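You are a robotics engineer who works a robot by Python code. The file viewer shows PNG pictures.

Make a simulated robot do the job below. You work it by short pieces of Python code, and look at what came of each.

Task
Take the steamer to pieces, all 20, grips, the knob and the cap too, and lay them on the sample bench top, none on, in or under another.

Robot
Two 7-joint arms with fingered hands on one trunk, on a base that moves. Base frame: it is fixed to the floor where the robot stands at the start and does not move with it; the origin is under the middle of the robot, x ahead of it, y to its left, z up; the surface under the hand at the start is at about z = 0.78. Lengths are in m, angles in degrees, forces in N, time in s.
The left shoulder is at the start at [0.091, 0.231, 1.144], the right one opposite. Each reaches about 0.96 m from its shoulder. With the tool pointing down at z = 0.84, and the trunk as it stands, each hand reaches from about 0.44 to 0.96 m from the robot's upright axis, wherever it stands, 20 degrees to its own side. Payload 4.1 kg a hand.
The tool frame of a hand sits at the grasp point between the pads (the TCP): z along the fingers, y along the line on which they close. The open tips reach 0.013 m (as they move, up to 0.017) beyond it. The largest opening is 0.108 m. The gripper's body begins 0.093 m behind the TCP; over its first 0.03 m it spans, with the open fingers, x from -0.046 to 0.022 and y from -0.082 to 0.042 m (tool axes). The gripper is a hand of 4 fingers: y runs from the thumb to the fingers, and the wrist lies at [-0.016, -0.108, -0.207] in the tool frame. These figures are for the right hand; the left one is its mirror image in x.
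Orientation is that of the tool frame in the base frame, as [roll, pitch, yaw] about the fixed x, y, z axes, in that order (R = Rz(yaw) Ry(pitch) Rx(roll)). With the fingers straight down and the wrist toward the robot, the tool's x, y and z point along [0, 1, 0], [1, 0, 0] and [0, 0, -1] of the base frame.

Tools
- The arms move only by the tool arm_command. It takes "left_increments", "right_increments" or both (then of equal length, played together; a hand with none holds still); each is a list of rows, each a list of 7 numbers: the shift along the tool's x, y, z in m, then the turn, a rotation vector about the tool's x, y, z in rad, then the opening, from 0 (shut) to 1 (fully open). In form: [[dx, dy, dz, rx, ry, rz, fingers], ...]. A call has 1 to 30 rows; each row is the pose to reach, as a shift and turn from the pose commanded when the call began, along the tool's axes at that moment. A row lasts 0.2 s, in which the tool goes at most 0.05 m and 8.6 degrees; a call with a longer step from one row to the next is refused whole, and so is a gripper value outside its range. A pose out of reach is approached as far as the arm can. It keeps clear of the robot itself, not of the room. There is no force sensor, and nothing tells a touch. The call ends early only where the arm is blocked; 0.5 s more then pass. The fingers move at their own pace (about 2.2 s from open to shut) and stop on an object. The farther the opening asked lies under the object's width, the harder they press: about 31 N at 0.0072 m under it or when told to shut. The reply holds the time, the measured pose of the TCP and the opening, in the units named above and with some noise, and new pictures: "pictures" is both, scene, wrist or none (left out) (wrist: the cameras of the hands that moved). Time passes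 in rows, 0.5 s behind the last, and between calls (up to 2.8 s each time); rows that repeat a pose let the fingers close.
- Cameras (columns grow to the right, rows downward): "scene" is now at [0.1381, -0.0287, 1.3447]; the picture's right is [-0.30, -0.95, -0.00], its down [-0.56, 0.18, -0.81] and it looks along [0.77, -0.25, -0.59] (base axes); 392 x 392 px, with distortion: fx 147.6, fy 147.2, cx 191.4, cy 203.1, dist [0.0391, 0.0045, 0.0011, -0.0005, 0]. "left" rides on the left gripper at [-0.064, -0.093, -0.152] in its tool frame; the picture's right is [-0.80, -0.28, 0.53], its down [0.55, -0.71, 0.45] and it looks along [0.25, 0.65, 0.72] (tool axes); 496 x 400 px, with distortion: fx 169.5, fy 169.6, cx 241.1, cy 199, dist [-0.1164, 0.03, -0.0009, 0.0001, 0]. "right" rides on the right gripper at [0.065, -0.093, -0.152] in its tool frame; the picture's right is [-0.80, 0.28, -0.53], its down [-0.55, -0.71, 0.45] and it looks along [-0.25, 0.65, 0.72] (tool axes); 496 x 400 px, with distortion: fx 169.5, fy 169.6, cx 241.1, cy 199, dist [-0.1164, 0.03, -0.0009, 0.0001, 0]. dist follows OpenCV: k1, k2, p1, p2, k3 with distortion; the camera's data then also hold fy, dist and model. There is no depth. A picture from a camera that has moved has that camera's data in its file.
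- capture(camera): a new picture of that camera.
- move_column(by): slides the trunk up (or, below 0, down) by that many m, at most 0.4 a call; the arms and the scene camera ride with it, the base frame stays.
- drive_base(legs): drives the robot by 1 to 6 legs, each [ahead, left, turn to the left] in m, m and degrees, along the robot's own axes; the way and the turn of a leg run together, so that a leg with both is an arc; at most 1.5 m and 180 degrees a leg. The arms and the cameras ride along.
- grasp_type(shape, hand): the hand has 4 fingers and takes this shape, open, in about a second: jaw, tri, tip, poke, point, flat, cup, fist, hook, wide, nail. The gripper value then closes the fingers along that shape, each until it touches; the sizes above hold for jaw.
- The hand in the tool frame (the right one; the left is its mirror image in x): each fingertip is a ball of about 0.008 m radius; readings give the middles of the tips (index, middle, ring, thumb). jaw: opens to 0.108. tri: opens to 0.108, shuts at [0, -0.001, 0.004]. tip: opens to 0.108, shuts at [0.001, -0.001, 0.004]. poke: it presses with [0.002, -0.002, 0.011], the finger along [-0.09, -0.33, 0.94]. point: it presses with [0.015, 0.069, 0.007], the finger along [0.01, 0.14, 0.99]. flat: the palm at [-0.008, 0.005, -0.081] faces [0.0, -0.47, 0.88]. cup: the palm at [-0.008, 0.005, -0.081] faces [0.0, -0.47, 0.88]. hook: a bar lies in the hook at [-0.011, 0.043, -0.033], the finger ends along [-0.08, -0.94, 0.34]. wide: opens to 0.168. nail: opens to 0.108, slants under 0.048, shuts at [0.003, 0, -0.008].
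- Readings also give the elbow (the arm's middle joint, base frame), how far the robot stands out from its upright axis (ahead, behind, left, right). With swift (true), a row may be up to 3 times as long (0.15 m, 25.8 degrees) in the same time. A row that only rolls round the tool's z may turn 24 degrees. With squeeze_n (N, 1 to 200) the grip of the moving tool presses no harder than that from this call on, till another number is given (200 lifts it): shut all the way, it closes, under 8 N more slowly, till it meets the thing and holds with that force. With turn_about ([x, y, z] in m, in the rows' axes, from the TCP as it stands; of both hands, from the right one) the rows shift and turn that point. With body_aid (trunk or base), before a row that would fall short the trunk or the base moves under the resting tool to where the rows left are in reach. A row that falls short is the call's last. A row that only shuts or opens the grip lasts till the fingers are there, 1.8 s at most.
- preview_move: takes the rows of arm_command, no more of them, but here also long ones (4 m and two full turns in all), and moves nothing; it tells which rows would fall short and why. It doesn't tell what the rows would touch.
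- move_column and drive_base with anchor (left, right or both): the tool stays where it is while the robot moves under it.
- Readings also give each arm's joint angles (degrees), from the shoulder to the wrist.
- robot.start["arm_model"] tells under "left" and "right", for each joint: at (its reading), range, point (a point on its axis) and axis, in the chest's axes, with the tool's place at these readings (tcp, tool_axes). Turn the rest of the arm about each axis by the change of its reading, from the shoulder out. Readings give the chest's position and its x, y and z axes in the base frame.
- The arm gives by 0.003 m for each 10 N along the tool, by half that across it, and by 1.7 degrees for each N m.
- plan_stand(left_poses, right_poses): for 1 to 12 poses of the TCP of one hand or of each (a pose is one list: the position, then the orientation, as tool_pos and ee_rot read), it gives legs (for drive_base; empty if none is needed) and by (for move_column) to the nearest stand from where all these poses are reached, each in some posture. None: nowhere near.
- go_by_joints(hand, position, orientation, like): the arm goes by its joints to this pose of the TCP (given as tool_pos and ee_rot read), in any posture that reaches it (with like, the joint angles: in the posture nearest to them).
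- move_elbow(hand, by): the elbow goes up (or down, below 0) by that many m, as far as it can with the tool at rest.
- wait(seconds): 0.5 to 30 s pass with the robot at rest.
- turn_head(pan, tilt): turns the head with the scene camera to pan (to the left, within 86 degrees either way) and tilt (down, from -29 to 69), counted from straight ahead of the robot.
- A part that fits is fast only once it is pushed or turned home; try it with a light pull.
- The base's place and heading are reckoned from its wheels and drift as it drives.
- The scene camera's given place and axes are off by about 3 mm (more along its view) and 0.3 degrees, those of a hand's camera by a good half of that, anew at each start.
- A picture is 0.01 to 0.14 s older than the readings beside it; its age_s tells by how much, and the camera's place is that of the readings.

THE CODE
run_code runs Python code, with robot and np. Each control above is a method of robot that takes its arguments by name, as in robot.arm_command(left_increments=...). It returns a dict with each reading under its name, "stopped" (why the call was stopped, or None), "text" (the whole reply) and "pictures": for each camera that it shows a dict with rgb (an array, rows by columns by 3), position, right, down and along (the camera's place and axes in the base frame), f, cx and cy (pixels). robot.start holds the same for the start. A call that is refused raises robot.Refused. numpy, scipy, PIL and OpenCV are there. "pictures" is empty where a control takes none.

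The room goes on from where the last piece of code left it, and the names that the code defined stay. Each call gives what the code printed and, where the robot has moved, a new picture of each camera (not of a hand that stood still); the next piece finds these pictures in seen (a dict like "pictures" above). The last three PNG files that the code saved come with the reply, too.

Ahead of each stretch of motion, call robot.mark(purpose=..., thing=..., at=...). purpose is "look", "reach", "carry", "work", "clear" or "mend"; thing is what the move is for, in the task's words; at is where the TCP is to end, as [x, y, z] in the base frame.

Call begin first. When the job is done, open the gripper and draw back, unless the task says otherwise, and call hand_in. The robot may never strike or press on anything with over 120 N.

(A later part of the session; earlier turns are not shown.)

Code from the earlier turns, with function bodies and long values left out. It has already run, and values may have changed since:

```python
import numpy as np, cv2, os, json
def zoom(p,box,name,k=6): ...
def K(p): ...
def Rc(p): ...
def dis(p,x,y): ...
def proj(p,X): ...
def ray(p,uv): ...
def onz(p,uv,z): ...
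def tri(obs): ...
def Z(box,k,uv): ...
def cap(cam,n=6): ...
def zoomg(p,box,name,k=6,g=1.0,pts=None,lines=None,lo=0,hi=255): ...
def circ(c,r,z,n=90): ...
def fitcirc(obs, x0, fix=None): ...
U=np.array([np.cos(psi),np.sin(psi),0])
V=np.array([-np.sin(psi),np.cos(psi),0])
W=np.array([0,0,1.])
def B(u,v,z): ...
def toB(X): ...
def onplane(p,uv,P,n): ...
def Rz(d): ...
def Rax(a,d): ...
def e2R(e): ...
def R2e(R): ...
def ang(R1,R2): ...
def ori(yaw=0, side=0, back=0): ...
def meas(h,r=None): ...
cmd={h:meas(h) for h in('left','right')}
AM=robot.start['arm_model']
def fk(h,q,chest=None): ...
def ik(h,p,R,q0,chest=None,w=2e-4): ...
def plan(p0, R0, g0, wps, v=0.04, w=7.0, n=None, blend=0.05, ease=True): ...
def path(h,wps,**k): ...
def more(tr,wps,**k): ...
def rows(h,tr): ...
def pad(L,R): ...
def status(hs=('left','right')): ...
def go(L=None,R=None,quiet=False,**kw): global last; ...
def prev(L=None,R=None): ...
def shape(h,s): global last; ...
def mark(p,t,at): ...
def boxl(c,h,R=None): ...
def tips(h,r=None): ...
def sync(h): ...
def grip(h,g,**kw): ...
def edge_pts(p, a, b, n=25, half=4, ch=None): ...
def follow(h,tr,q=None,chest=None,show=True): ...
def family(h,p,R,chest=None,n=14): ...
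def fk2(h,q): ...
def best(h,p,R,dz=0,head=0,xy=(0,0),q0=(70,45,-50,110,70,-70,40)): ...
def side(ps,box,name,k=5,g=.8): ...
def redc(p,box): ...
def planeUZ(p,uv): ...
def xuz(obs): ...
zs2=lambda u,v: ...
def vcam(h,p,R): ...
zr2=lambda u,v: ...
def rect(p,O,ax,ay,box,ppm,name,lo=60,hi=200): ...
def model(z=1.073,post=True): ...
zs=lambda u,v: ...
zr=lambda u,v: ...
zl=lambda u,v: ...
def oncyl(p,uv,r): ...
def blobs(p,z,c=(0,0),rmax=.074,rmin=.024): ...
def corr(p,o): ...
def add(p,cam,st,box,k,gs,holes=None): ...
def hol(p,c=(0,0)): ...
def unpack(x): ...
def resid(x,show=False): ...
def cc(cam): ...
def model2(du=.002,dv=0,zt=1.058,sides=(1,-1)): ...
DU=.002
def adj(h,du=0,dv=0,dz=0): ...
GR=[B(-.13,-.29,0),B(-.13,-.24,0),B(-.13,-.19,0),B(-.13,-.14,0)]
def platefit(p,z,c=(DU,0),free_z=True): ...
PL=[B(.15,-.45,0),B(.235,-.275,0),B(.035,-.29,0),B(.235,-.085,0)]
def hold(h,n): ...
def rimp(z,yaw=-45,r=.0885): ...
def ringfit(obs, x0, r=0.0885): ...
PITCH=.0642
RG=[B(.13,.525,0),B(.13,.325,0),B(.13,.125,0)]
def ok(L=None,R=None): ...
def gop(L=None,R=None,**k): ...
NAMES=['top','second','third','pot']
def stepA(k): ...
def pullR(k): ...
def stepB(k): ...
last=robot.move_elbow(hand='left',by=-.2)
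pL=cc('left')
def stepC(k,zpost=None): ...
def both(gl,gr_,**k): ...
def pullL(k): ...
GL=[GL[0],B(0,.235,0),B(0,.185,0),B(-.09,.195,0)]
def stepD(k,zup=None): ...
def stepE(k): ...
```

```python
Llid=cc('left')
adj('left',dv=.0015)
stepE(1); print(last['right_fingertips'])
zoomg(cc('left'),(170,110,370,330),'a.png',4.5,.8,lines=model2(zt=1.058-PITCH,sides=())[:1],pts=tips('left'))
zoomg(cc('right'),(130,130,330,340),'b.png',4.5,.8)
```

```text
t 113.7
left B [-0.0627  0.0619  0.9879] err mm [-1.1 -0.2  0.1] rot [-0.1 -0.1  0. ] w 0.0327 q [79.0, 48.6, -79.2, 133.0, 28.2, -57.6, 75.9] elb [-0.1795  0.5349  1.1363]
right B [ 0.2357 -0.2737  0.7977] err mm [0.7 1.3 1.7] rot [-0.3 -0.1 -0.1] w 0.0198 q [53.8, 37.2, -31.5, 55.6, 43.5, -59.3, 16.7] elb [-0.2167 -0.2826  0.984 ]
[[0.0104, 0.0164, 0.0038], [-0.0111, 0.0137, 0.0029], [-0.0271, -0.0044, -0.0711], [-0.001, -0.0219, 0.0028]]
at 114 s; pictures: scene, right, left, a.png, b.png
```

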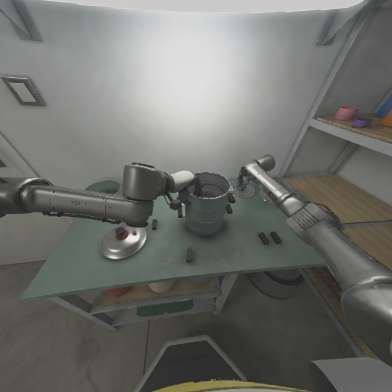

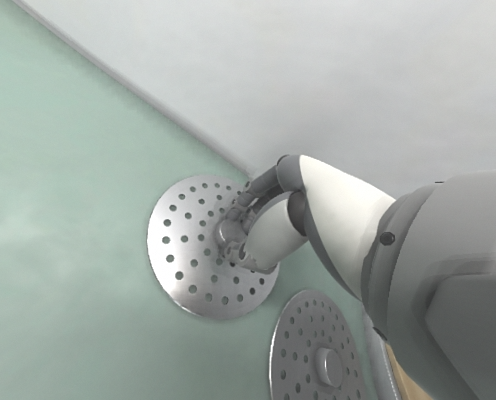

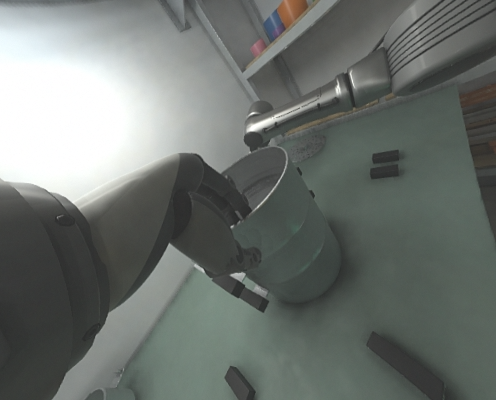

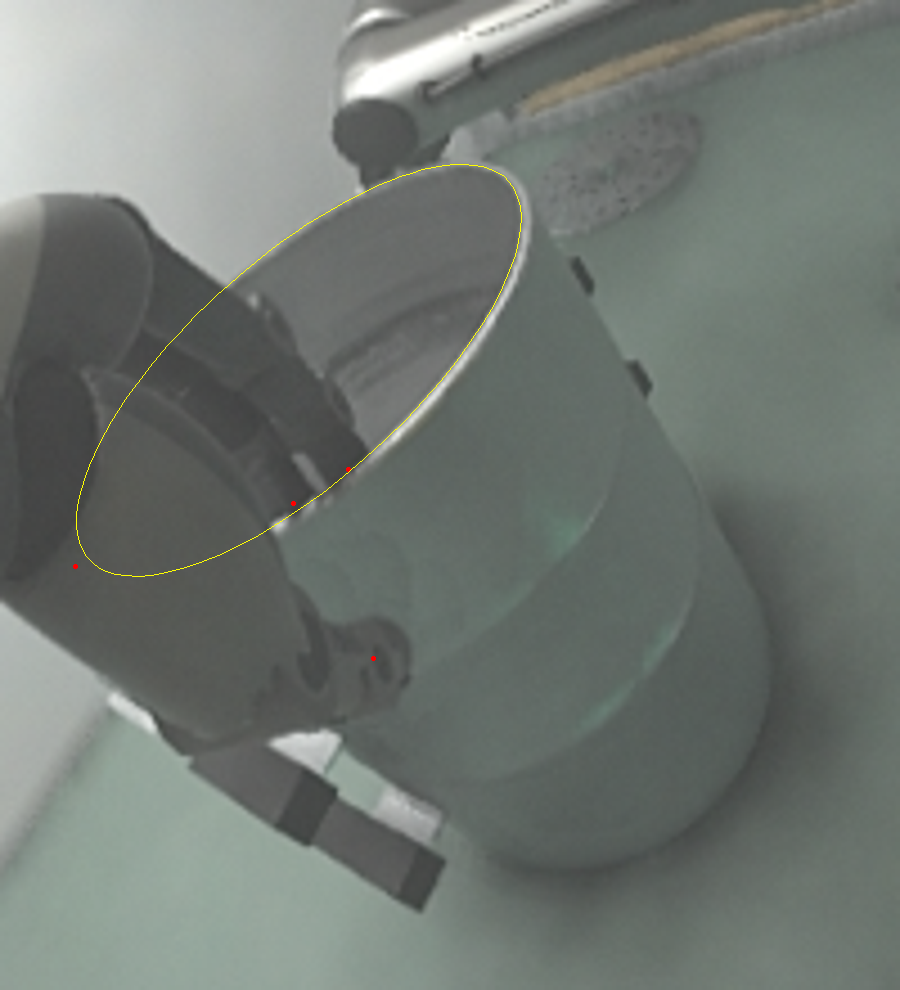

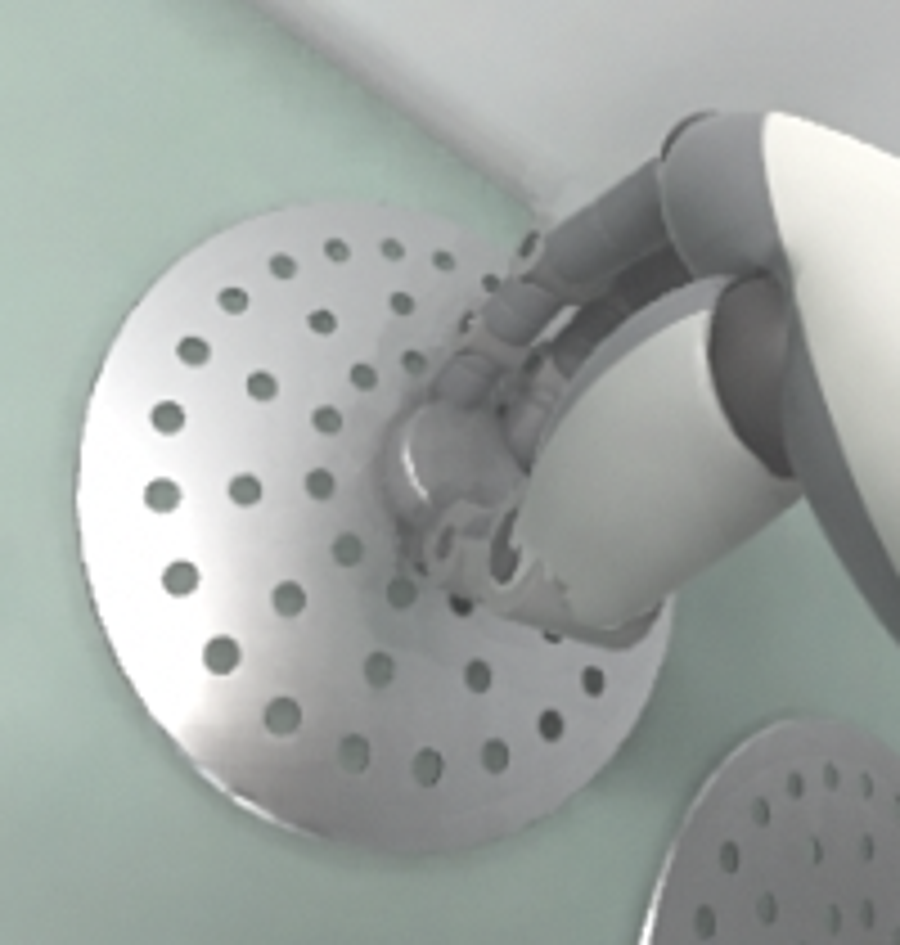

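```python
def stepF1(k):
    dz=-k*PITCH
    mark('reach','the %s tier'%NAMES[k],rimp(1.052+dz))
    both(0,.48,squeeze_n=30); print(last['left_fingertips'])
    mark('carry','the %s tier'%NAMES[k],RG[k]+W*.839)
    go(L=path('left',[(rimp(1.10+dz),ori(-45,0,22),None)],v=.014),R=path('right',[(PL[k]+W*.87,None,.55)],v=.02))
    zoomg(cc('left'),(170,110,370,330),'a.png',4.5,.8,lines=[circ(B(DU,0,0),.09,1.118+dz)])
    zoomg(cc('scene'),(160,135,260,245),'b.png',8,.8,lines=[circ(B(DU,0,0),.09,1.118+dz)])
stepF1(1)
```

```text
t 115.8
left B [-0.0617  0.0631  0.9877] err mm [-0.2  1.1 -0.1] rot [ 0.1  0.2 -0.2] w 0.0002 q [79.1, 48.6, -79.2, 133.0, 28.3, -57.7, 75.9] elb [-0.1805  0.5374  1.1379]
right B [ 0.2363 -0.2735  0.7957] err mm [ 1.3  1.5 -0.3] rot [-0.  -0.  -0.1] w 0.0526 q [53.8, 37.1, -31.6, 55.4, 43.8, -59.5, 16.5] elb [-0.2195 -0.2827  0.9825]
[[-0.01, 0.0051, 0.0036], [0.0091, 0.0045, 0.0042], [0.0271, -0.0078, -0.0654], [-0.0002, -0.008, 0.0036]]
t 118.2
left B [-0.0605  0.0623  1.0349] err mm [ 1.1  0.2 -0.9] rot [ 0.3 -0.1  0. ] w 0.0002 q [83.5, 50.5, -76.8, 134.3, 32.4, -58.0, 76.6] elb [-0.1847  0.5407  1.1721]
right B [ 0.2348 -0.2754  0.8706] err mm [-0.2 -0.4  0.6] rot [ 0.1  0.1 -0.1] w 0.0577 q [57.1, 40.2, -29.5, 60.8, 45.2, -67.6, 17.6] elb [-0.2147 -0.2988  1.0101]
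at 118 s; pictures: scene, right, left, a.png, b.png
```

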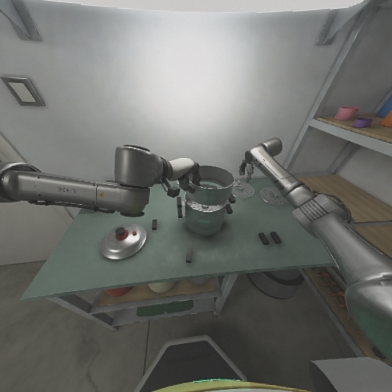

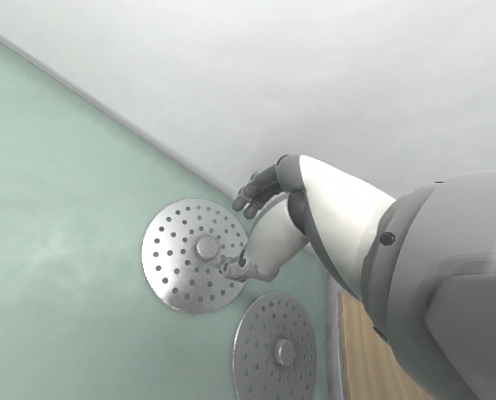

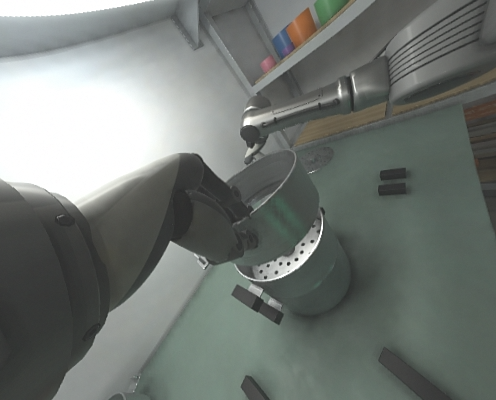

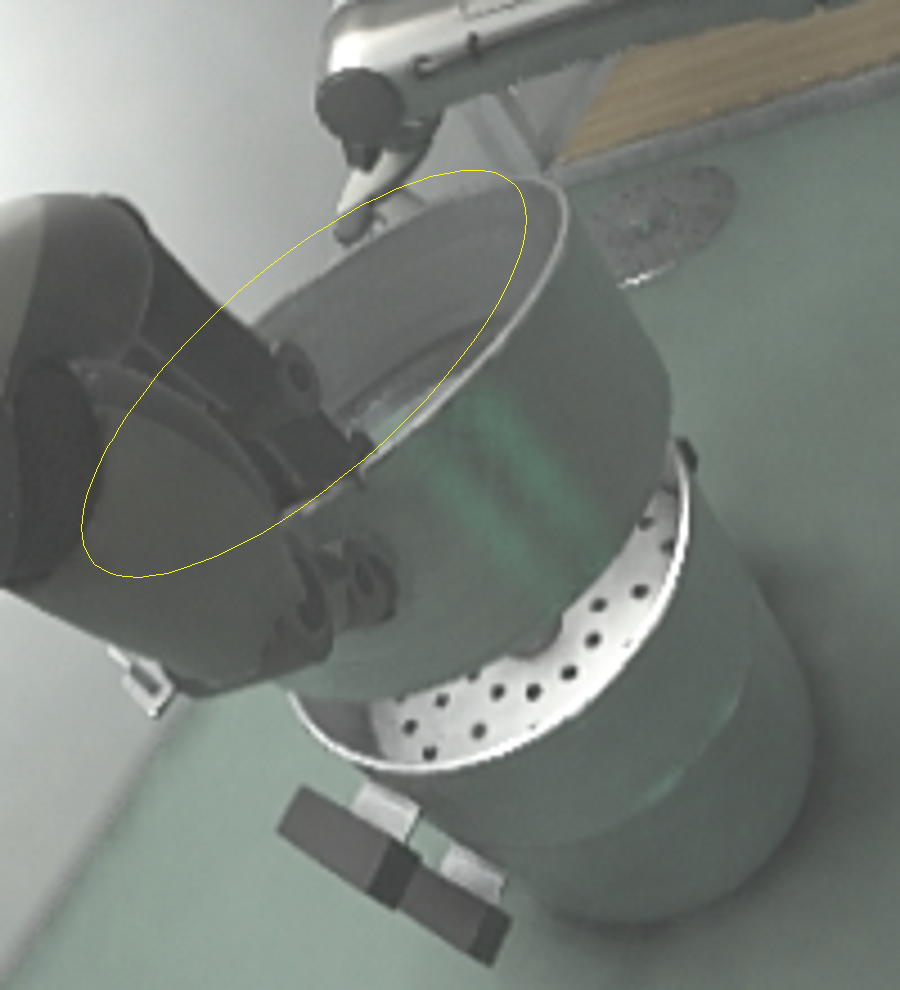

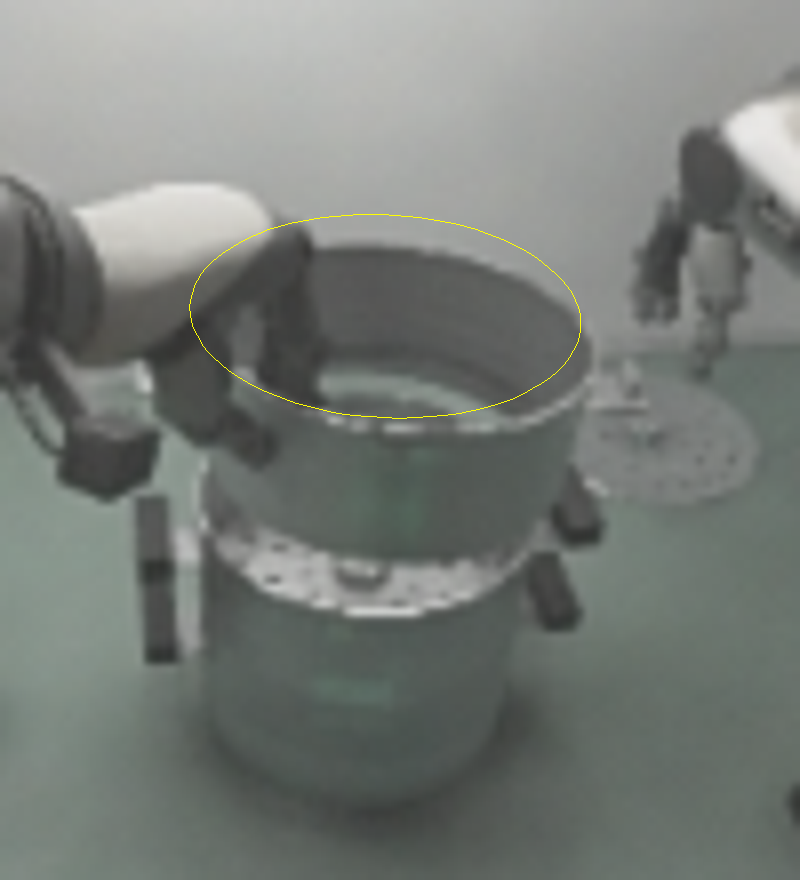

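```python
RG[1]=B(.135,.32,0); RG[2]=B(.14,.122,0)
k=1
trL=path('left',[(B(-.02,.20,1.05),ori(-28,0,27),None),(RG[1]+W*1.0,ori(0,0,27),None),(RG[1]+W*.925,None,None)],blend=.08,v=.038)
trR=path('right',[(B(.06,-.17,1.125-2*PITCH),None,.68),(B(DU,-.1144,1.12-2*PITCH),None,.68),(B(DU,-.1144,1.085-2*PITCH),None,None)],blend=.04,v=.04,n=len(trL))
gop(trL,trR)
pL,pR,pS=cc('left'),cc('right'),cc('scene')
zoomg(pS,(70,150,190,240),'a.png',9,.8,lines=[circ(B(.22,.517,0),.09,.8545),circ(B(.225,.312,0),.09,.943)])
zoomg(pR,(30,110,300,340),'b.png',4,.8,lines=model2(zt=1.058-2*PITCH),pts=tips('right')); platefit(pR,1.012-2*PITCH)
zoomg(pL,(170,110,370,330),'c.png',4.5,.8,lines=[circ(B(.225,.312,0),.09,.943),circ(B(.22,.517,0),.09,.8545)])
```

```text
t 122.3
left B [0.1351 0.3188 0.9238] err mm [ 0.1 -1.2 -1.2] rot [0.1 0.2 0.1] w 0.0002 q [63.7, 59.4, -76.3, 111.5, 10.2, -63.2, 91.9] elb [-0.2462  0.6183  1.0859]
right B [ 0.002  -0.114   0.9547] err mm [-0.   0.4 -1.9] rot [ 0.   0.1 -0. ] w 0.0707 q [46.2, 53.4, -33.5, 127.9, 45.6, -98.4, 61.5] elb [-0.2826 -0.3794  1.0042]
n 44 centre [0.0022 0.0002 0.8831] rot deg [-0.2 -0.1  0.2] rms 0.16
at 122 s; pictures: scene, right, left, a.png, b.png, c.png
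```

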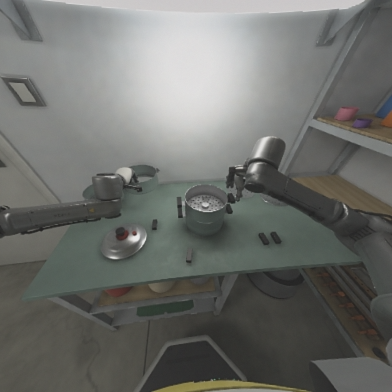

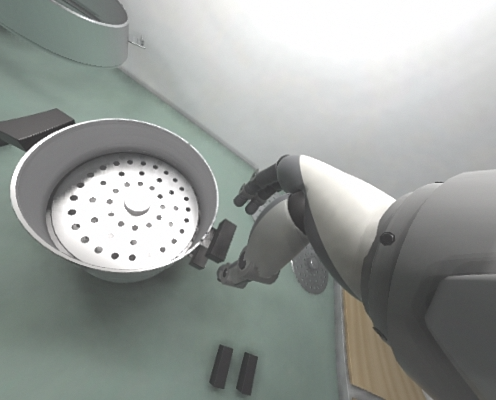

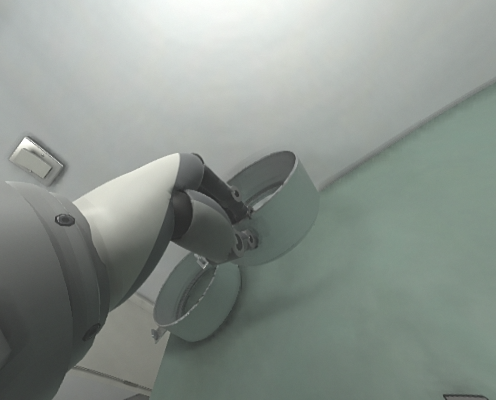

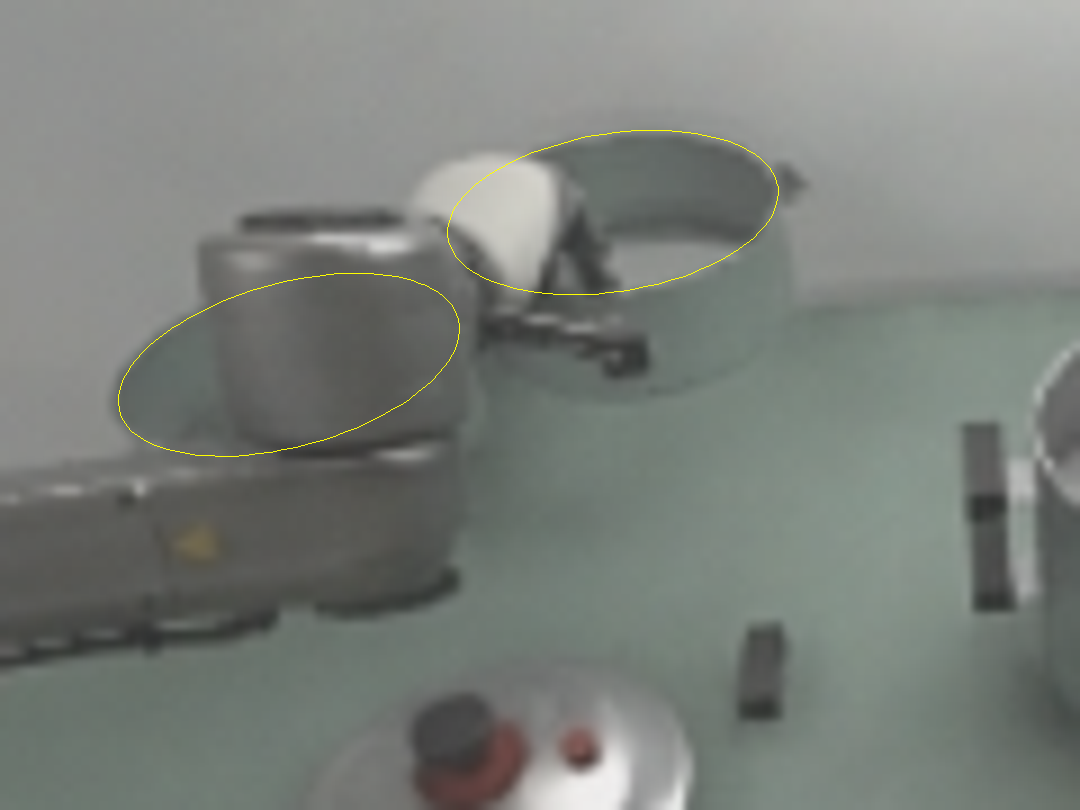

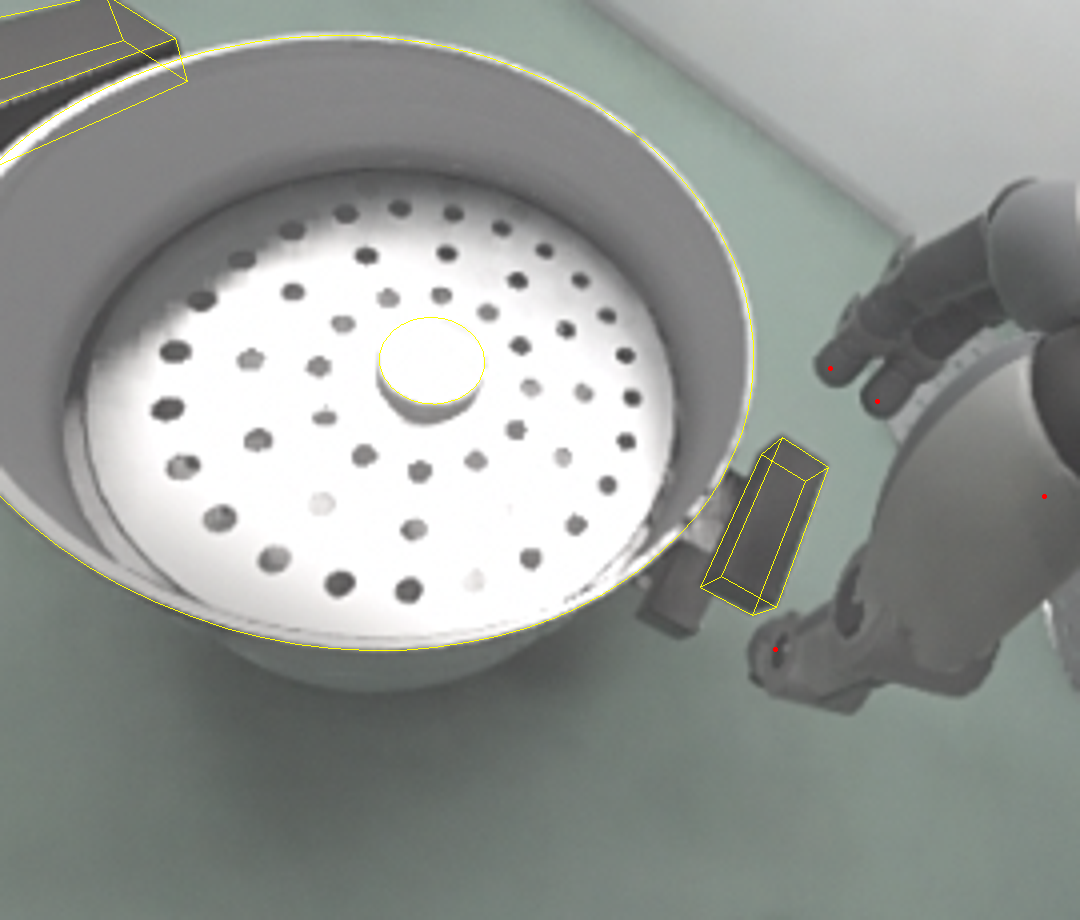

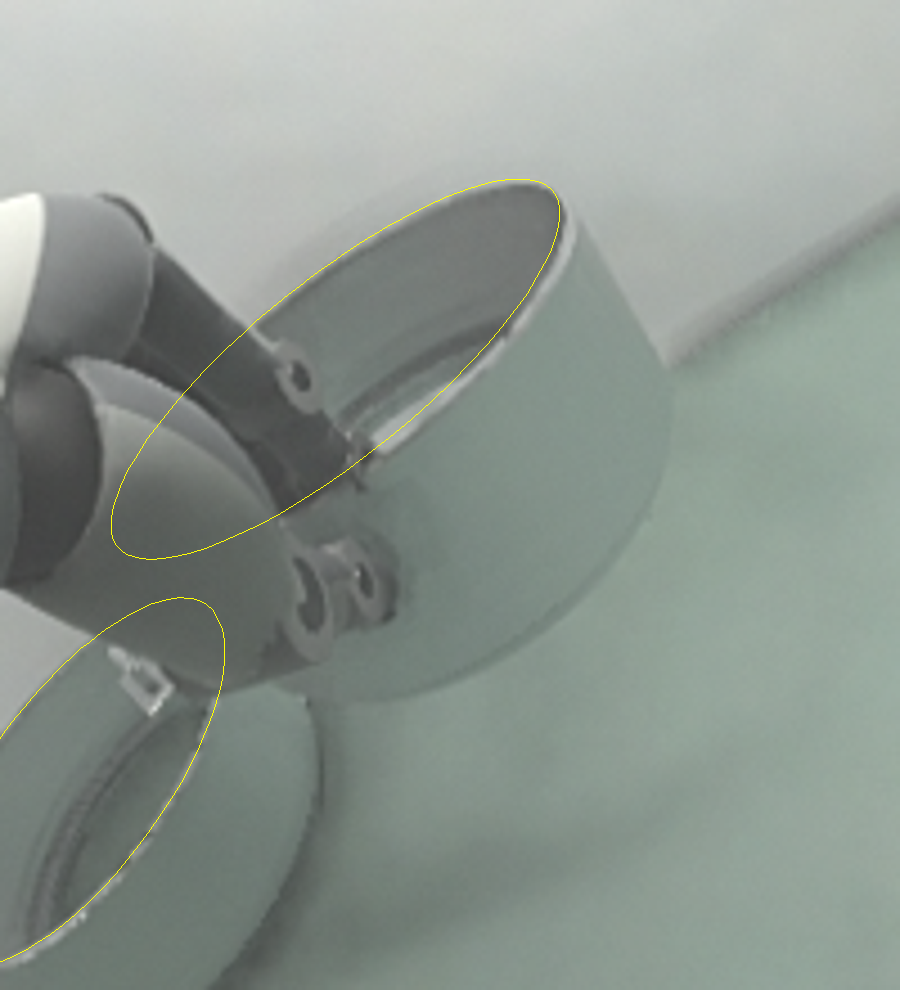

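```python
q=np.array(last['left_joint angles']); p,R,pts=fk('left',q); print(toB(p)); print([toB(x).round(3) for x in pts[3:]])
def axis6(h,q):
    m=AM[h]; R=np.eye(3)
    for i in range(5): R=R@Rax(m['axis'][i],q[i]-m['at'][i])
    return np.array(last['chest axes']).T@R@np.array(m['axis'][5])
a6=axis6('left',q); print([a6@U,a6@V,a6[2]])
ls=[]
for s_ in(-.06,0,.06):
    e1=np.cross(a6,W);e1/=np.linalg.norm(e1);e2=np.cross(a6,e1); t=np.linspace(0,2*np.pi,30)
    ls.append(pts[5]+a6*s_+.04*(np.outer(np.cos(t),e1)+np.outer(np.sin(t),e2)))
print([l[:,2].min() for l in ls])
zoomg(pS,(70,150,190,260),'a.png',8,.8,lines=ls+[[pts[3],pts[4],pts[5]]],pts=[pts[5],pts[6]])
```

```text
[0.131  0.3202 0.9264]
[array([-0.245,  0.619,  1.084]), array([-0.176,  0.539,  1.053]), array([-0.059,  0.336,  1.062]), array([-0.01 ,  0.336,  1.038])]
[np.float64(-0.4385961565493226), np.float64(0.031814463903655305), np.float64(-0.8982093921026714)]
[np.float64(1.0980584494557297), np.float64(1.0441658859295695), np.float64(0.9902733224034092)]
at 122 s; pictures: a.png
```

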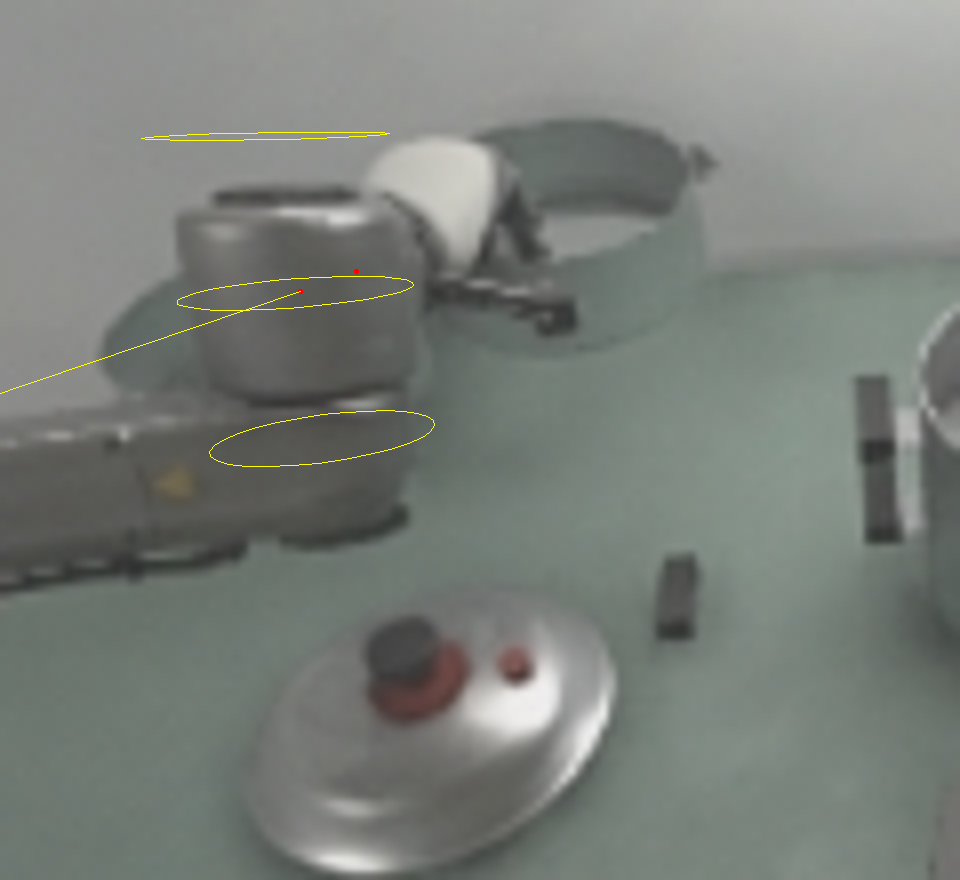

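```python
def housing(h,q=None):
    q=np.array(last[h+'_joint angles']) if q is None else q
    p,R,pts=fk(h,q); a=axis6(h,q); s_=1 if h=='left' else SGN_R
    c=pts[5]+a*.097*s_; return toB(c).round(3), round(float(c[2]-.042*np.sqrt(1-a[2]**2)),3)
SGN_R=-1
tr=path('left',[(RG[1]+W*.87,ori(0,0,25),None)],v=.025); tr=more(tr,[(RG[1]+W*.837,ori(0,0,22),None)],n=4)
gop(tr); print(housing('left'))
q=np.array(last['right_joint angles']); a=axis6('right',q); print([a@U,a@V,a[2]])
zoomg(cc('left'),(130,110,370,350),'a.png',4,.8,lines=[circ(B(.225,.312,0),.09,.8545)])
```

```text
t 124.4
left B [0.135  0.3183 0.8366] err mm [ 0.  -1.7 -0.4] rot [ 0.  -0.4 -0.2] w 0.0002 q [58.5, 54.9, -78.6, 104.6, 6.9, -58.9, 93.2] elb [-0.2439  0.6045  1.0424]
(array([-0.096,  0.344,  0.905]), 0.883)
[np.float64(0.7002153039836353), np.float64(-0.4758782357586401), np.float64(0.5322870348949154)]
at 124 s; pictures: scene, left, a.png
```

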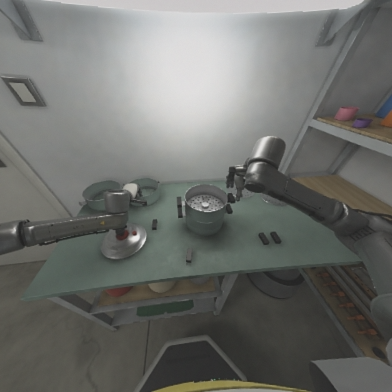

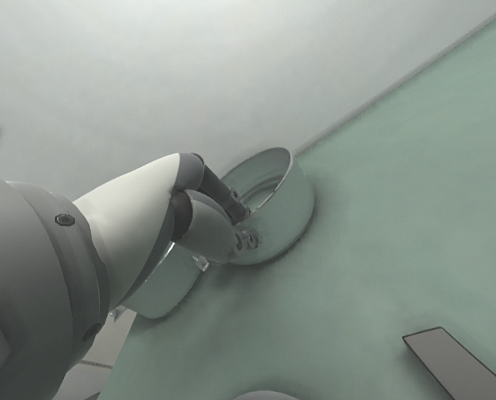

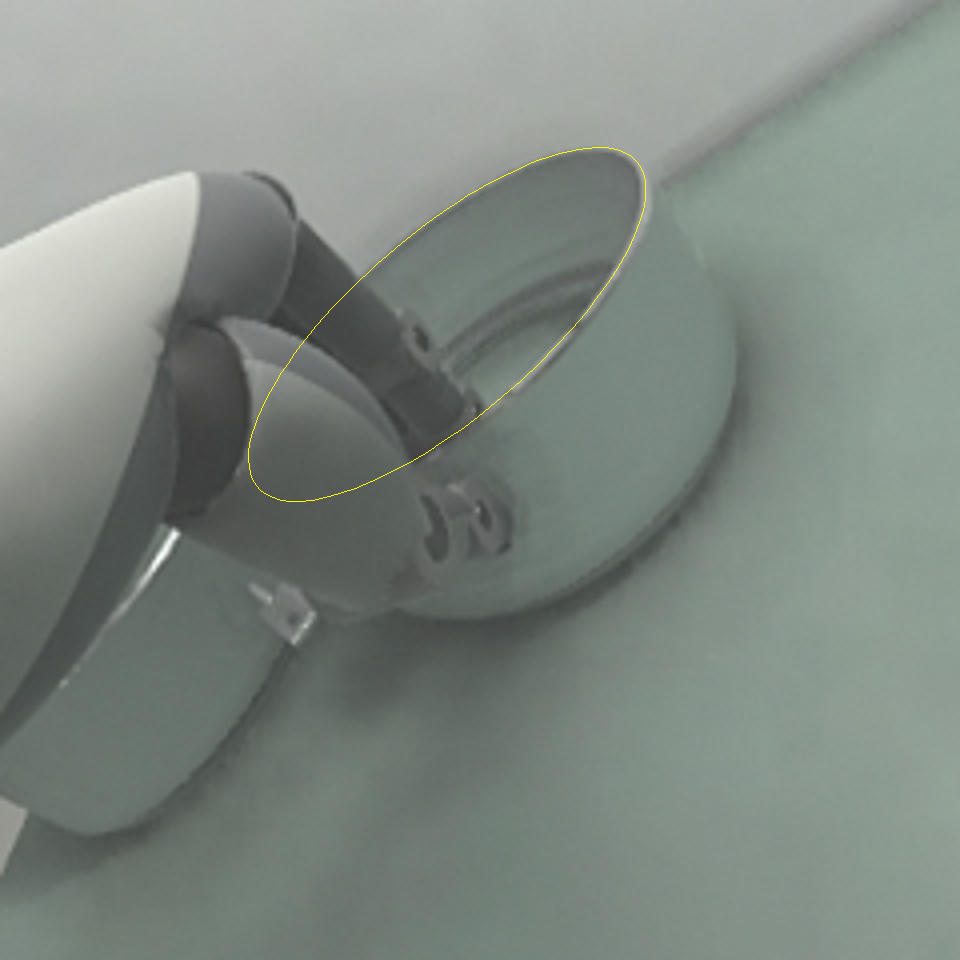

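```python
def stepA(k,zpress=None,zrel=.8355):
    dz=-k*PITCH; zp=1.0150+dz if zpress is None else zpress
    mark('clear','the %s tier'%NAMES[k-1],RG[k-1]+W*.91)
    go(L=path('left',[(RG[k-1]+W*zrel,None,.3)],n=2),quiet=True)
    mark('reach','the %s right grip, holding the plate down'%NAMES[k],B(DU,-.1144,1.056+dz))
    vm=toB(RG[k-1])[1]
    trL=path('left',[(RG[k-1]+W*.93,ori(0,0,18),.33),(B(.05,vm*.45,1.125+dz),ori(-35,0,5),.45),(B(DU-.001,0,1.125+dz),ori(-60),.48),(B(DU-.001,0,zp+.02),None,None)],blend=.035,v=.042)
    trL=more(trL,[(B(DU-.001,0,zp),None,None)],n=3)
    trR=hold('right',len(trL)-4)+path('right',[(B(DU,-.1144,1.0555+dz),ori(0),.62)],n=4)
    gop(trL,trR)
stepA(2)
e=toB(meas('left')[0])[2]-toB(cmd['left'][0])[2]
if .005<e<.013: pullR(2)
```

```text
t 131.0
left B [ 0.0005 -0.0036  0.8935] err mm [-0.5 -3.6  6.9] rot [-0.  -0.2 -0.1] w 0.0514 q [85.9, 31.9, -84.0, 103.3, 64.5, -47.4, 39.6] elb [-0.1443  0.4215  1.1433]
right B [ 0.0009 -0.1143  0.9259] err mm [-1.1  0.1 -1.2] rot [ 0.1 -0.  -0.1] w 0.0664 q [43.5, 52.8, -35.9, 126.9, 41.9, -95.2, 61.3] elb [-0.2905 -0.3788  0.989 ]
t 132.7
right B [ 0.0008 -0.1144  0.9254] err mm [-1.2  0.  -1.7] rot [0.1 0.1 0. ] w 0.0431 q [43.5, 52.8, -35.9, 126.9, 41.9, -95.2, 61.4] elb [-0.2905 -0.3788  0.989 ]
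[[0.0083, 0.0306, 0.0046], [-0.0097, 0.0312, 0.004], [-0.027, -0.0067, -0.066], [-0.0031, -0.0307, 0.0037]]
t 134.6
right B [ 0.0001 -0.1132  0.9637] err mm [-1.9  1.2  0.1] rot [ 0.1  0.1 -0.1] w 0.0414 q [47.3, 53.5, -33.4, 127.8, 46.5, -99.0, 61.8] elb [-0.2779 -0.3775  1.0119]
left B [ 0.0005 -0.0035  0.8938] err mm [-0.5 -3.5  7.2] rot [-0.2  0.  -0.1] w 0.0436 q [85.7, 32.0, -84.0, 103.3, 64.2, -47.2, 39.7] elb [-0.1447  0.4225  1.1437]
at 135 s; pictures: scene, right, left, a.png
```

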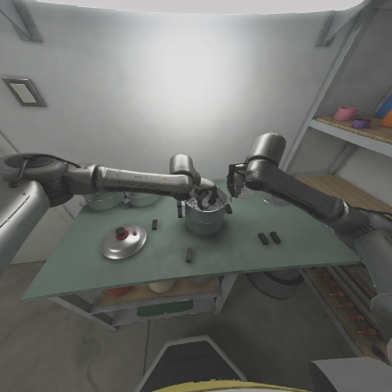

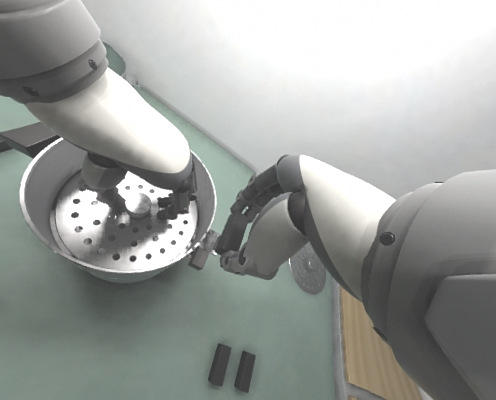

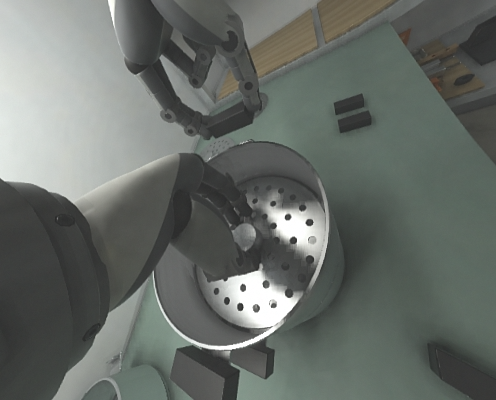

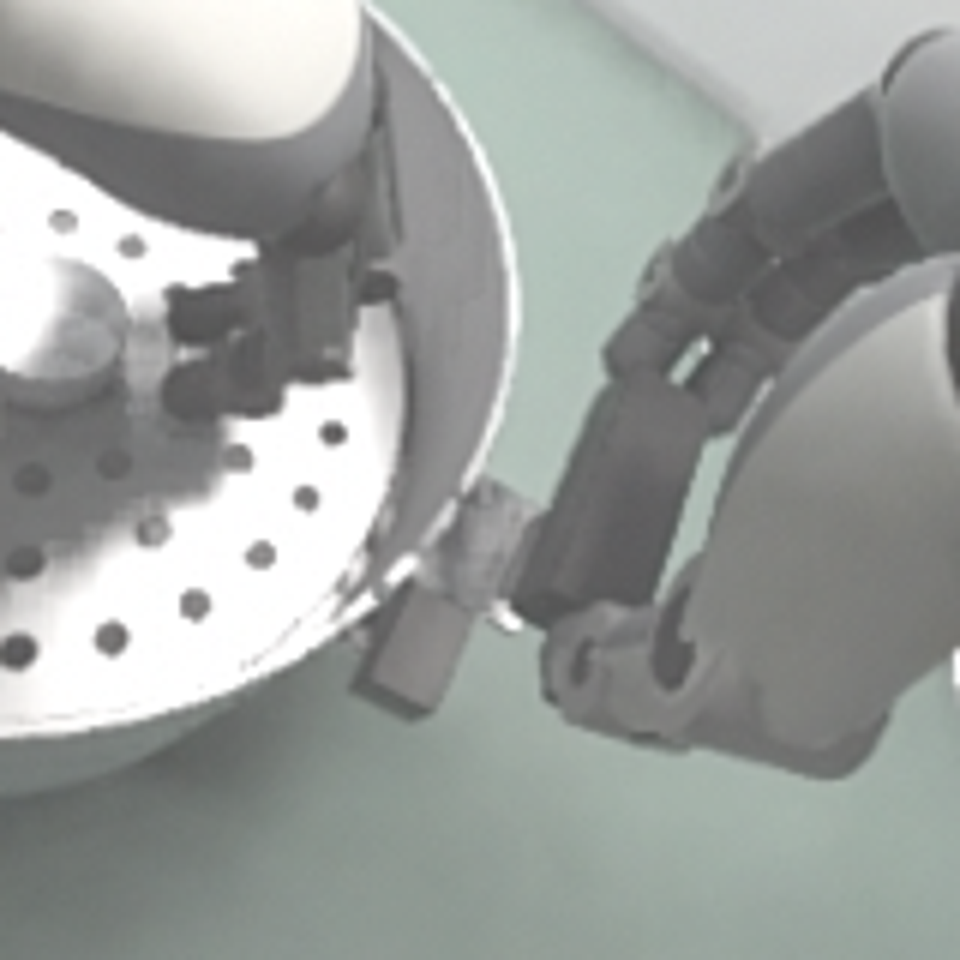

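```python
adj('left',dv=-.0015); adj('right',du=-.0008)
stepB(2)
pL=cc('left'); zoomg(pL,(200,130,400,330),'a.png',5,.8,lines=model2(du=0,dv=-.001,zt=1.058-2*PITCH,sides=(1,)),pts=tips('left')); platefit(pL,1.012-2*PITCH)
zoomg(cc('right'),(190,180,320,300),'b.png',6,.8)
```

```text
t 138.9
left B [0.0004 0.1153 0.9537] err mm [-1.6  1.3 -2.9] rot [-0.2 -0.1 -0.1] w 0.0739 q [90.8, 41.1, -84.3, 119.4, 54.5, -83.8, 102.4] elb [-0.1579  0.4721  1.1917]
right B [-0.1287 -0.1889  0.7947] err mm [1.3 1.1 1.2] rot [-0.  -0.1 -0.1] w 0.041 q [3.7, 34.0, -12.7, 138.9, 19.0, -95.9, 33.5] elb [-0.4935 -0.3282  0.8057]
n 42 centre [ 0.0017 -0.0013  0.8805] rot deg [ 0.5 -0.3  0.2] rms 0.16
at 139 s; pictures: scene, right, left, a.png, b.png
```

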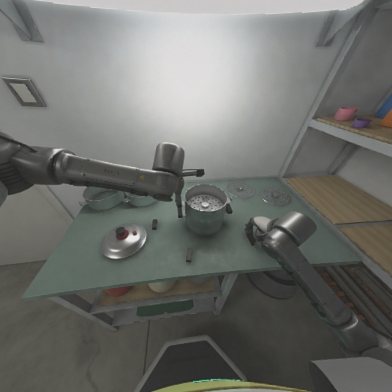

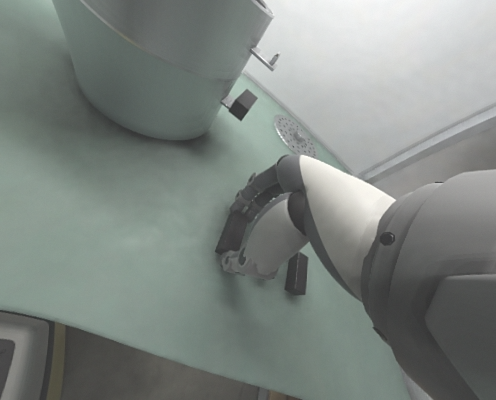

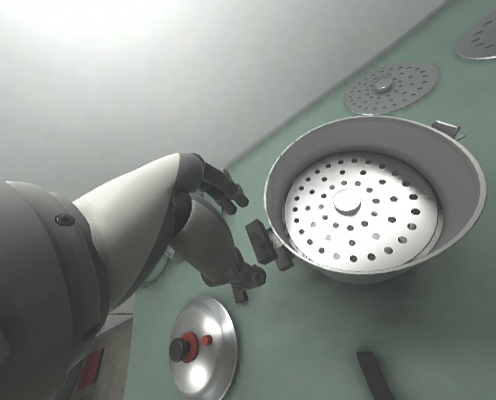

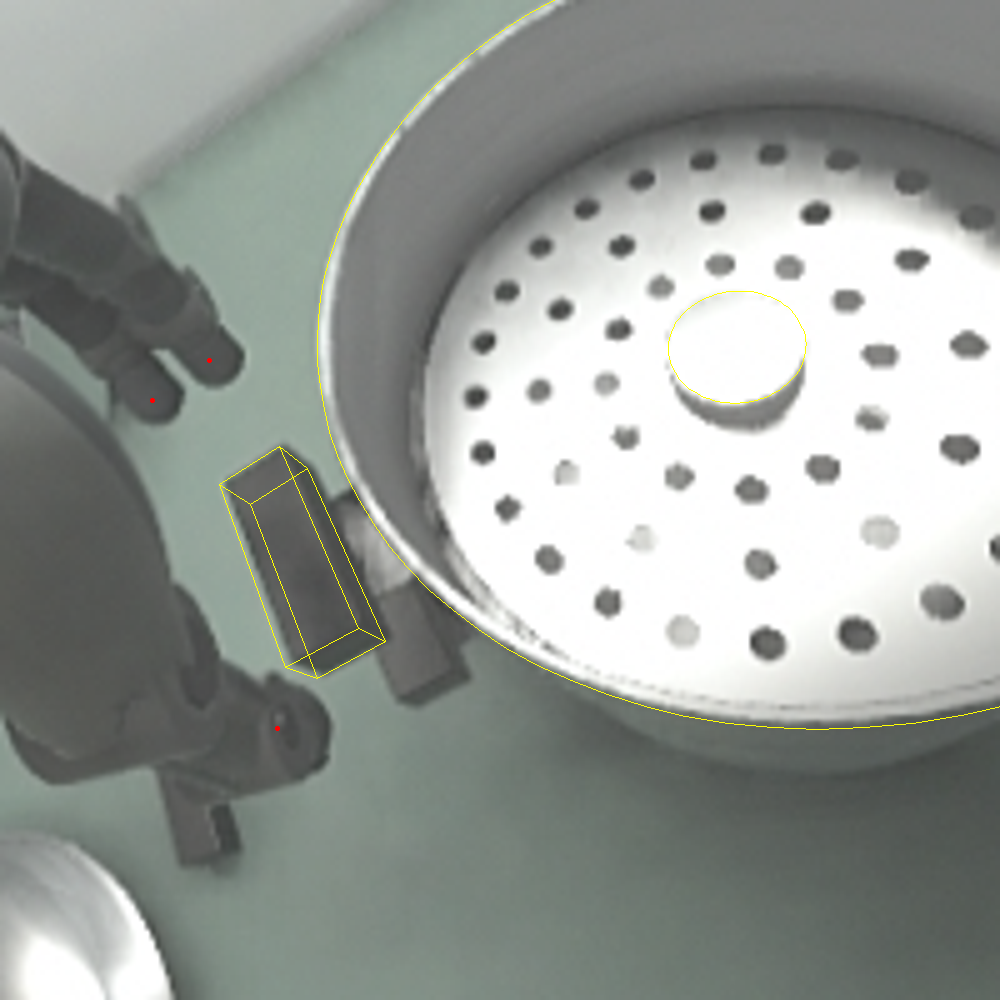

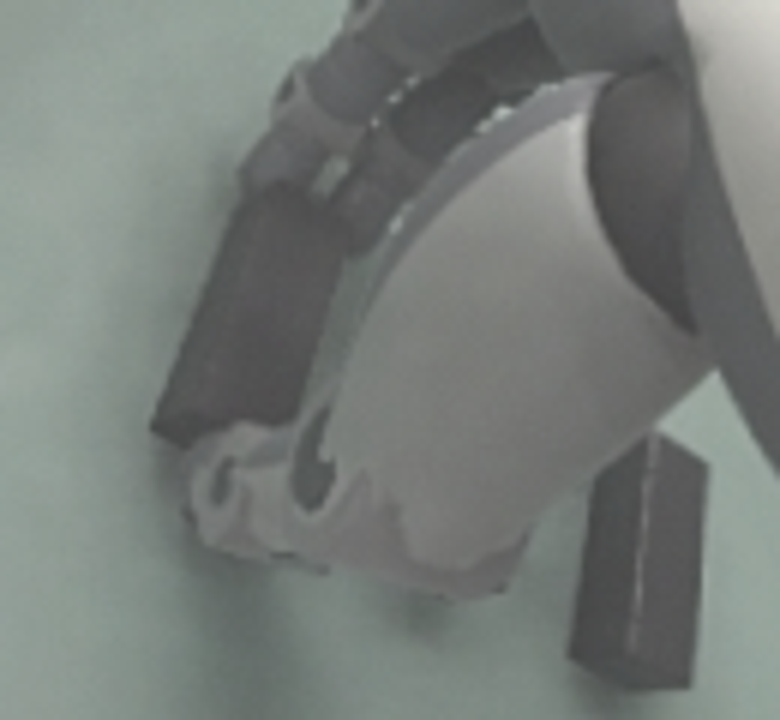

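```python
adj('left',dz=-.001,du=-.0005)
k=2; dz=-k*PITCH
mark('clear','the third right grip',GR[k]+W*.87)
tr=path('right',[(GR[k]+W*.7955,None,.62)],n=2); tr=more(tr,[(GR[k]+W*.88,ori(10),.6)])
go(R=tr)
last=robot.move_elbow(hand='right',by=.27); status(['right'])
mark('reach','the third left grip and the post of the plate',B(DU,.1144,1.056+dz))
trR=path('right',[(B(-.09,-.13,1.12+dz),ori(35),.55),(B(DU,0,1.125+dz),ori(60),.48),(B(DU,0,1.0245+dz),None,None)],blend=.04,v=.04)
follow('right',trR)
```

```text
t 140.6
right B [-0.1291 -0.1902  0.8812] err mm [ 0.9 -0.2  1.2] rot [-0.  -0.1 -0.2] w 0.0653 q [13.2, 33.0, -0.6, 144.4, 35.8, -110.0, 25.5] elb [-0.4266 -0.3197  0.8239]
right B [-0.1289 -0.1906  0.8813] err mm [ 1.1 -0.6  1.3] rot [-0.  -0.  -0.2] w 0.0653 q [13.3, 33.1, -0.7, 144.4, 35.8, -110.1, 25.6] elb [-0.425  -0.3211  0.8246]
[ 40.  26. -17. 114.  58. -98.  -6.] maxerr 0.0 elb [-0.26 -0.24  0.89] wr [-0.02 -0.07  1.06]
at 141 s; pictures: scene, right
```

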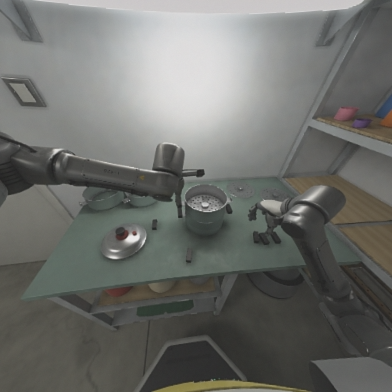

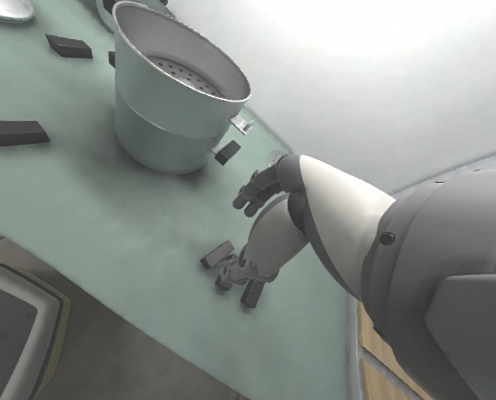

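```python
trR=path('right',[(B(-.07,-.17,1.0),ori(35),.55),(B(DU,0,1.005),ori(60),.48)],blend=.05,v=.04)
q=np.array(last['right_joint angles'])
for p,R,g in trR:
    q,e=ik('right',p,R,q); el=toB(fk('right',q)[2][3]); print(q.round(0),el.round(3),round(float(np.hypot(min(0,el[0]+.25),el[2]-.78)),3))
gop(R=trR)
last=robot.move_elbow(hand='right',by=.17); status(['right'])
```

```text
[  16.   34.    1.  143.   40. -111.   24.] [-0.409 -0.323  0.832] 0.168
[  21.   35.    3.  141.   48. -112.   21.] [-0.377 -0.328  0.852] 0.146
[  27.   37.    5.  137.   56. -114.   18.] [-0.343 -0.331  0.877] 0.134
[  33.   37.    5.  133.   62. -115.   15.] [-0.313 -0.328  0.899] 0.135
[  37.   36.    3.  130.   65. -114.   13.] [-0.289 -0.318  0.914] 0.14
[  41.   34.   -1.  127.   65. -113.   11.] [-0.269 -0.3    0.922] 0.143
[  44.   32.   -4.  124.   65. -112.    8.] [-0.25  -0.279  0.928] 0.148
[  47.   29.   -8.  120.   65. -110.    5.] [-0.233 -0.257  0.937] 0.157
[  50.   27.  -10.  116.   65. -109.    2.] [-0.22  -0.24   0.944] 0.164
[  51.   26.  -11.  114.   66. -108.    1.] [-0.215 -0.232  0.948] 0.168
t 143.7
right B [0.003  0.0005 1.0049] err mm [ 1.   0.5 -0.1] rot [-0.1  0.1 -0.3] w 0.0523 q [54.1, 39.0, -21.9, 115.9, 73.9, -94.7, 6.9] elb [-0.221  -0.2977  0.9964]
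right B [0.0025 0.0001 1.0038] err mm [ 0.5  0.1 -1.2] rot [-0.1  0.1 -0.4] w 0.0523 q [74.0, 62.3, -57.4, 117.3, 88.2, -61.3, 11.7] elb [-0.242  -0.3746  1.1606]
at 145 s; pictures: scene, right
```

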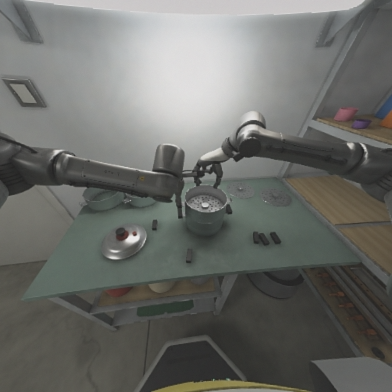

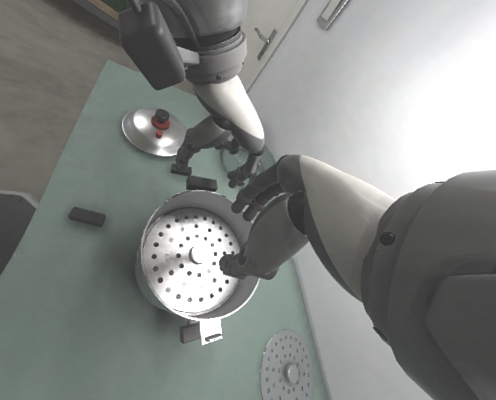

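```python
platefit(cc('right'),1.012+dz)
trR=path('right',[(B(DU,0,1.0255+dz),None,None)],v=.03)
trL=hold('left',len(trR)-4)+path('left',[(B(0.0005,.1135,1.056+dz),None,.62)],n=4)
gop(trL,trR)
pullL(2)
```

```text
n 41 centre [ 0.0019 -0.001   0.8833] rot deg [0.2 0.3 0.2] rms 0.12
t 146.9
left B [0.0015 0.1139 0.9259] err mm [ 1.   0.4 -1.7] rot [-0.2 -0.1 -0.1] w 0.0674 q [88.6, 40.1, -85.6, 119.4, 51.4, -83.6, 103.5] elb [-0.1534  0.4703  1.175 ]
right B [ 0.0028 -0.0008  0.8979] err mm [ 0.8 -0.8  0.8] rot [-0.   0.  -0.4] w 0.0523 q [65.7, 60.0, -63.2, 117.5, 77.1, -53.8, 11.9] elb [-0.2512 -0.3754  1.1023]
t 149.5
left B [0.0002 0.1134 0.9263] err mm [-0.3 -0.1 -1.3] rot [-0.1 -0.1  0. ] w 0.0414 q [88.6, 40.1, -85.6, 119.5, 51.5, -83.8, 103.7] elb [-0.1534  0.4703  1.175 ]
right B [ 0.0022 -0.0005  0.8984] err mm [ 0.2 -0.5  1.3] rot [-0.   0.  -0.4] w 0.0192 q [65.7, 60.0, -63.2, 117.7, 76.9, -53.9, 12.2] elb [-0.2506 -0.3752  1.099 ]
[[-0.0103, 0.0306, 0.0047], [0.0092, 0.0313, 0.0039], [0.0271, -0.0038, -0.0711], [0.0026, -0.0311, 0.0034]] [[0.0103, 0.0177, 0.0033], [-0.0121, 0.0135, 0.0038], [-0.0272, -0.005, -0.0702], [-0.001, -0.0199, 0.0033]]
t 152.6
left B [-0.0006  0.1135  0.9625] err mm [-1.1 -0.  -1.1] rot [-0.1 -0.1 -0.1] w 0.0411 q [91.1, 41.1, -83.5, 119.7, 55.3, -84.6, 102.2] elb [-0.1572  0.4711  1.1989]
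right B [0.004  0.0021 0.8967] err mm [2.  2.1 9.1] rot [ 0.2 -0.7 -0.3] w 0.0194 q [64.8, 59.7, -63.4, 117.3, 75.5, -53.0, 12.1] elb [-0.2504 -0.3794  1.1022]
at 153 s; pictures: scene, right, left, a.png
```

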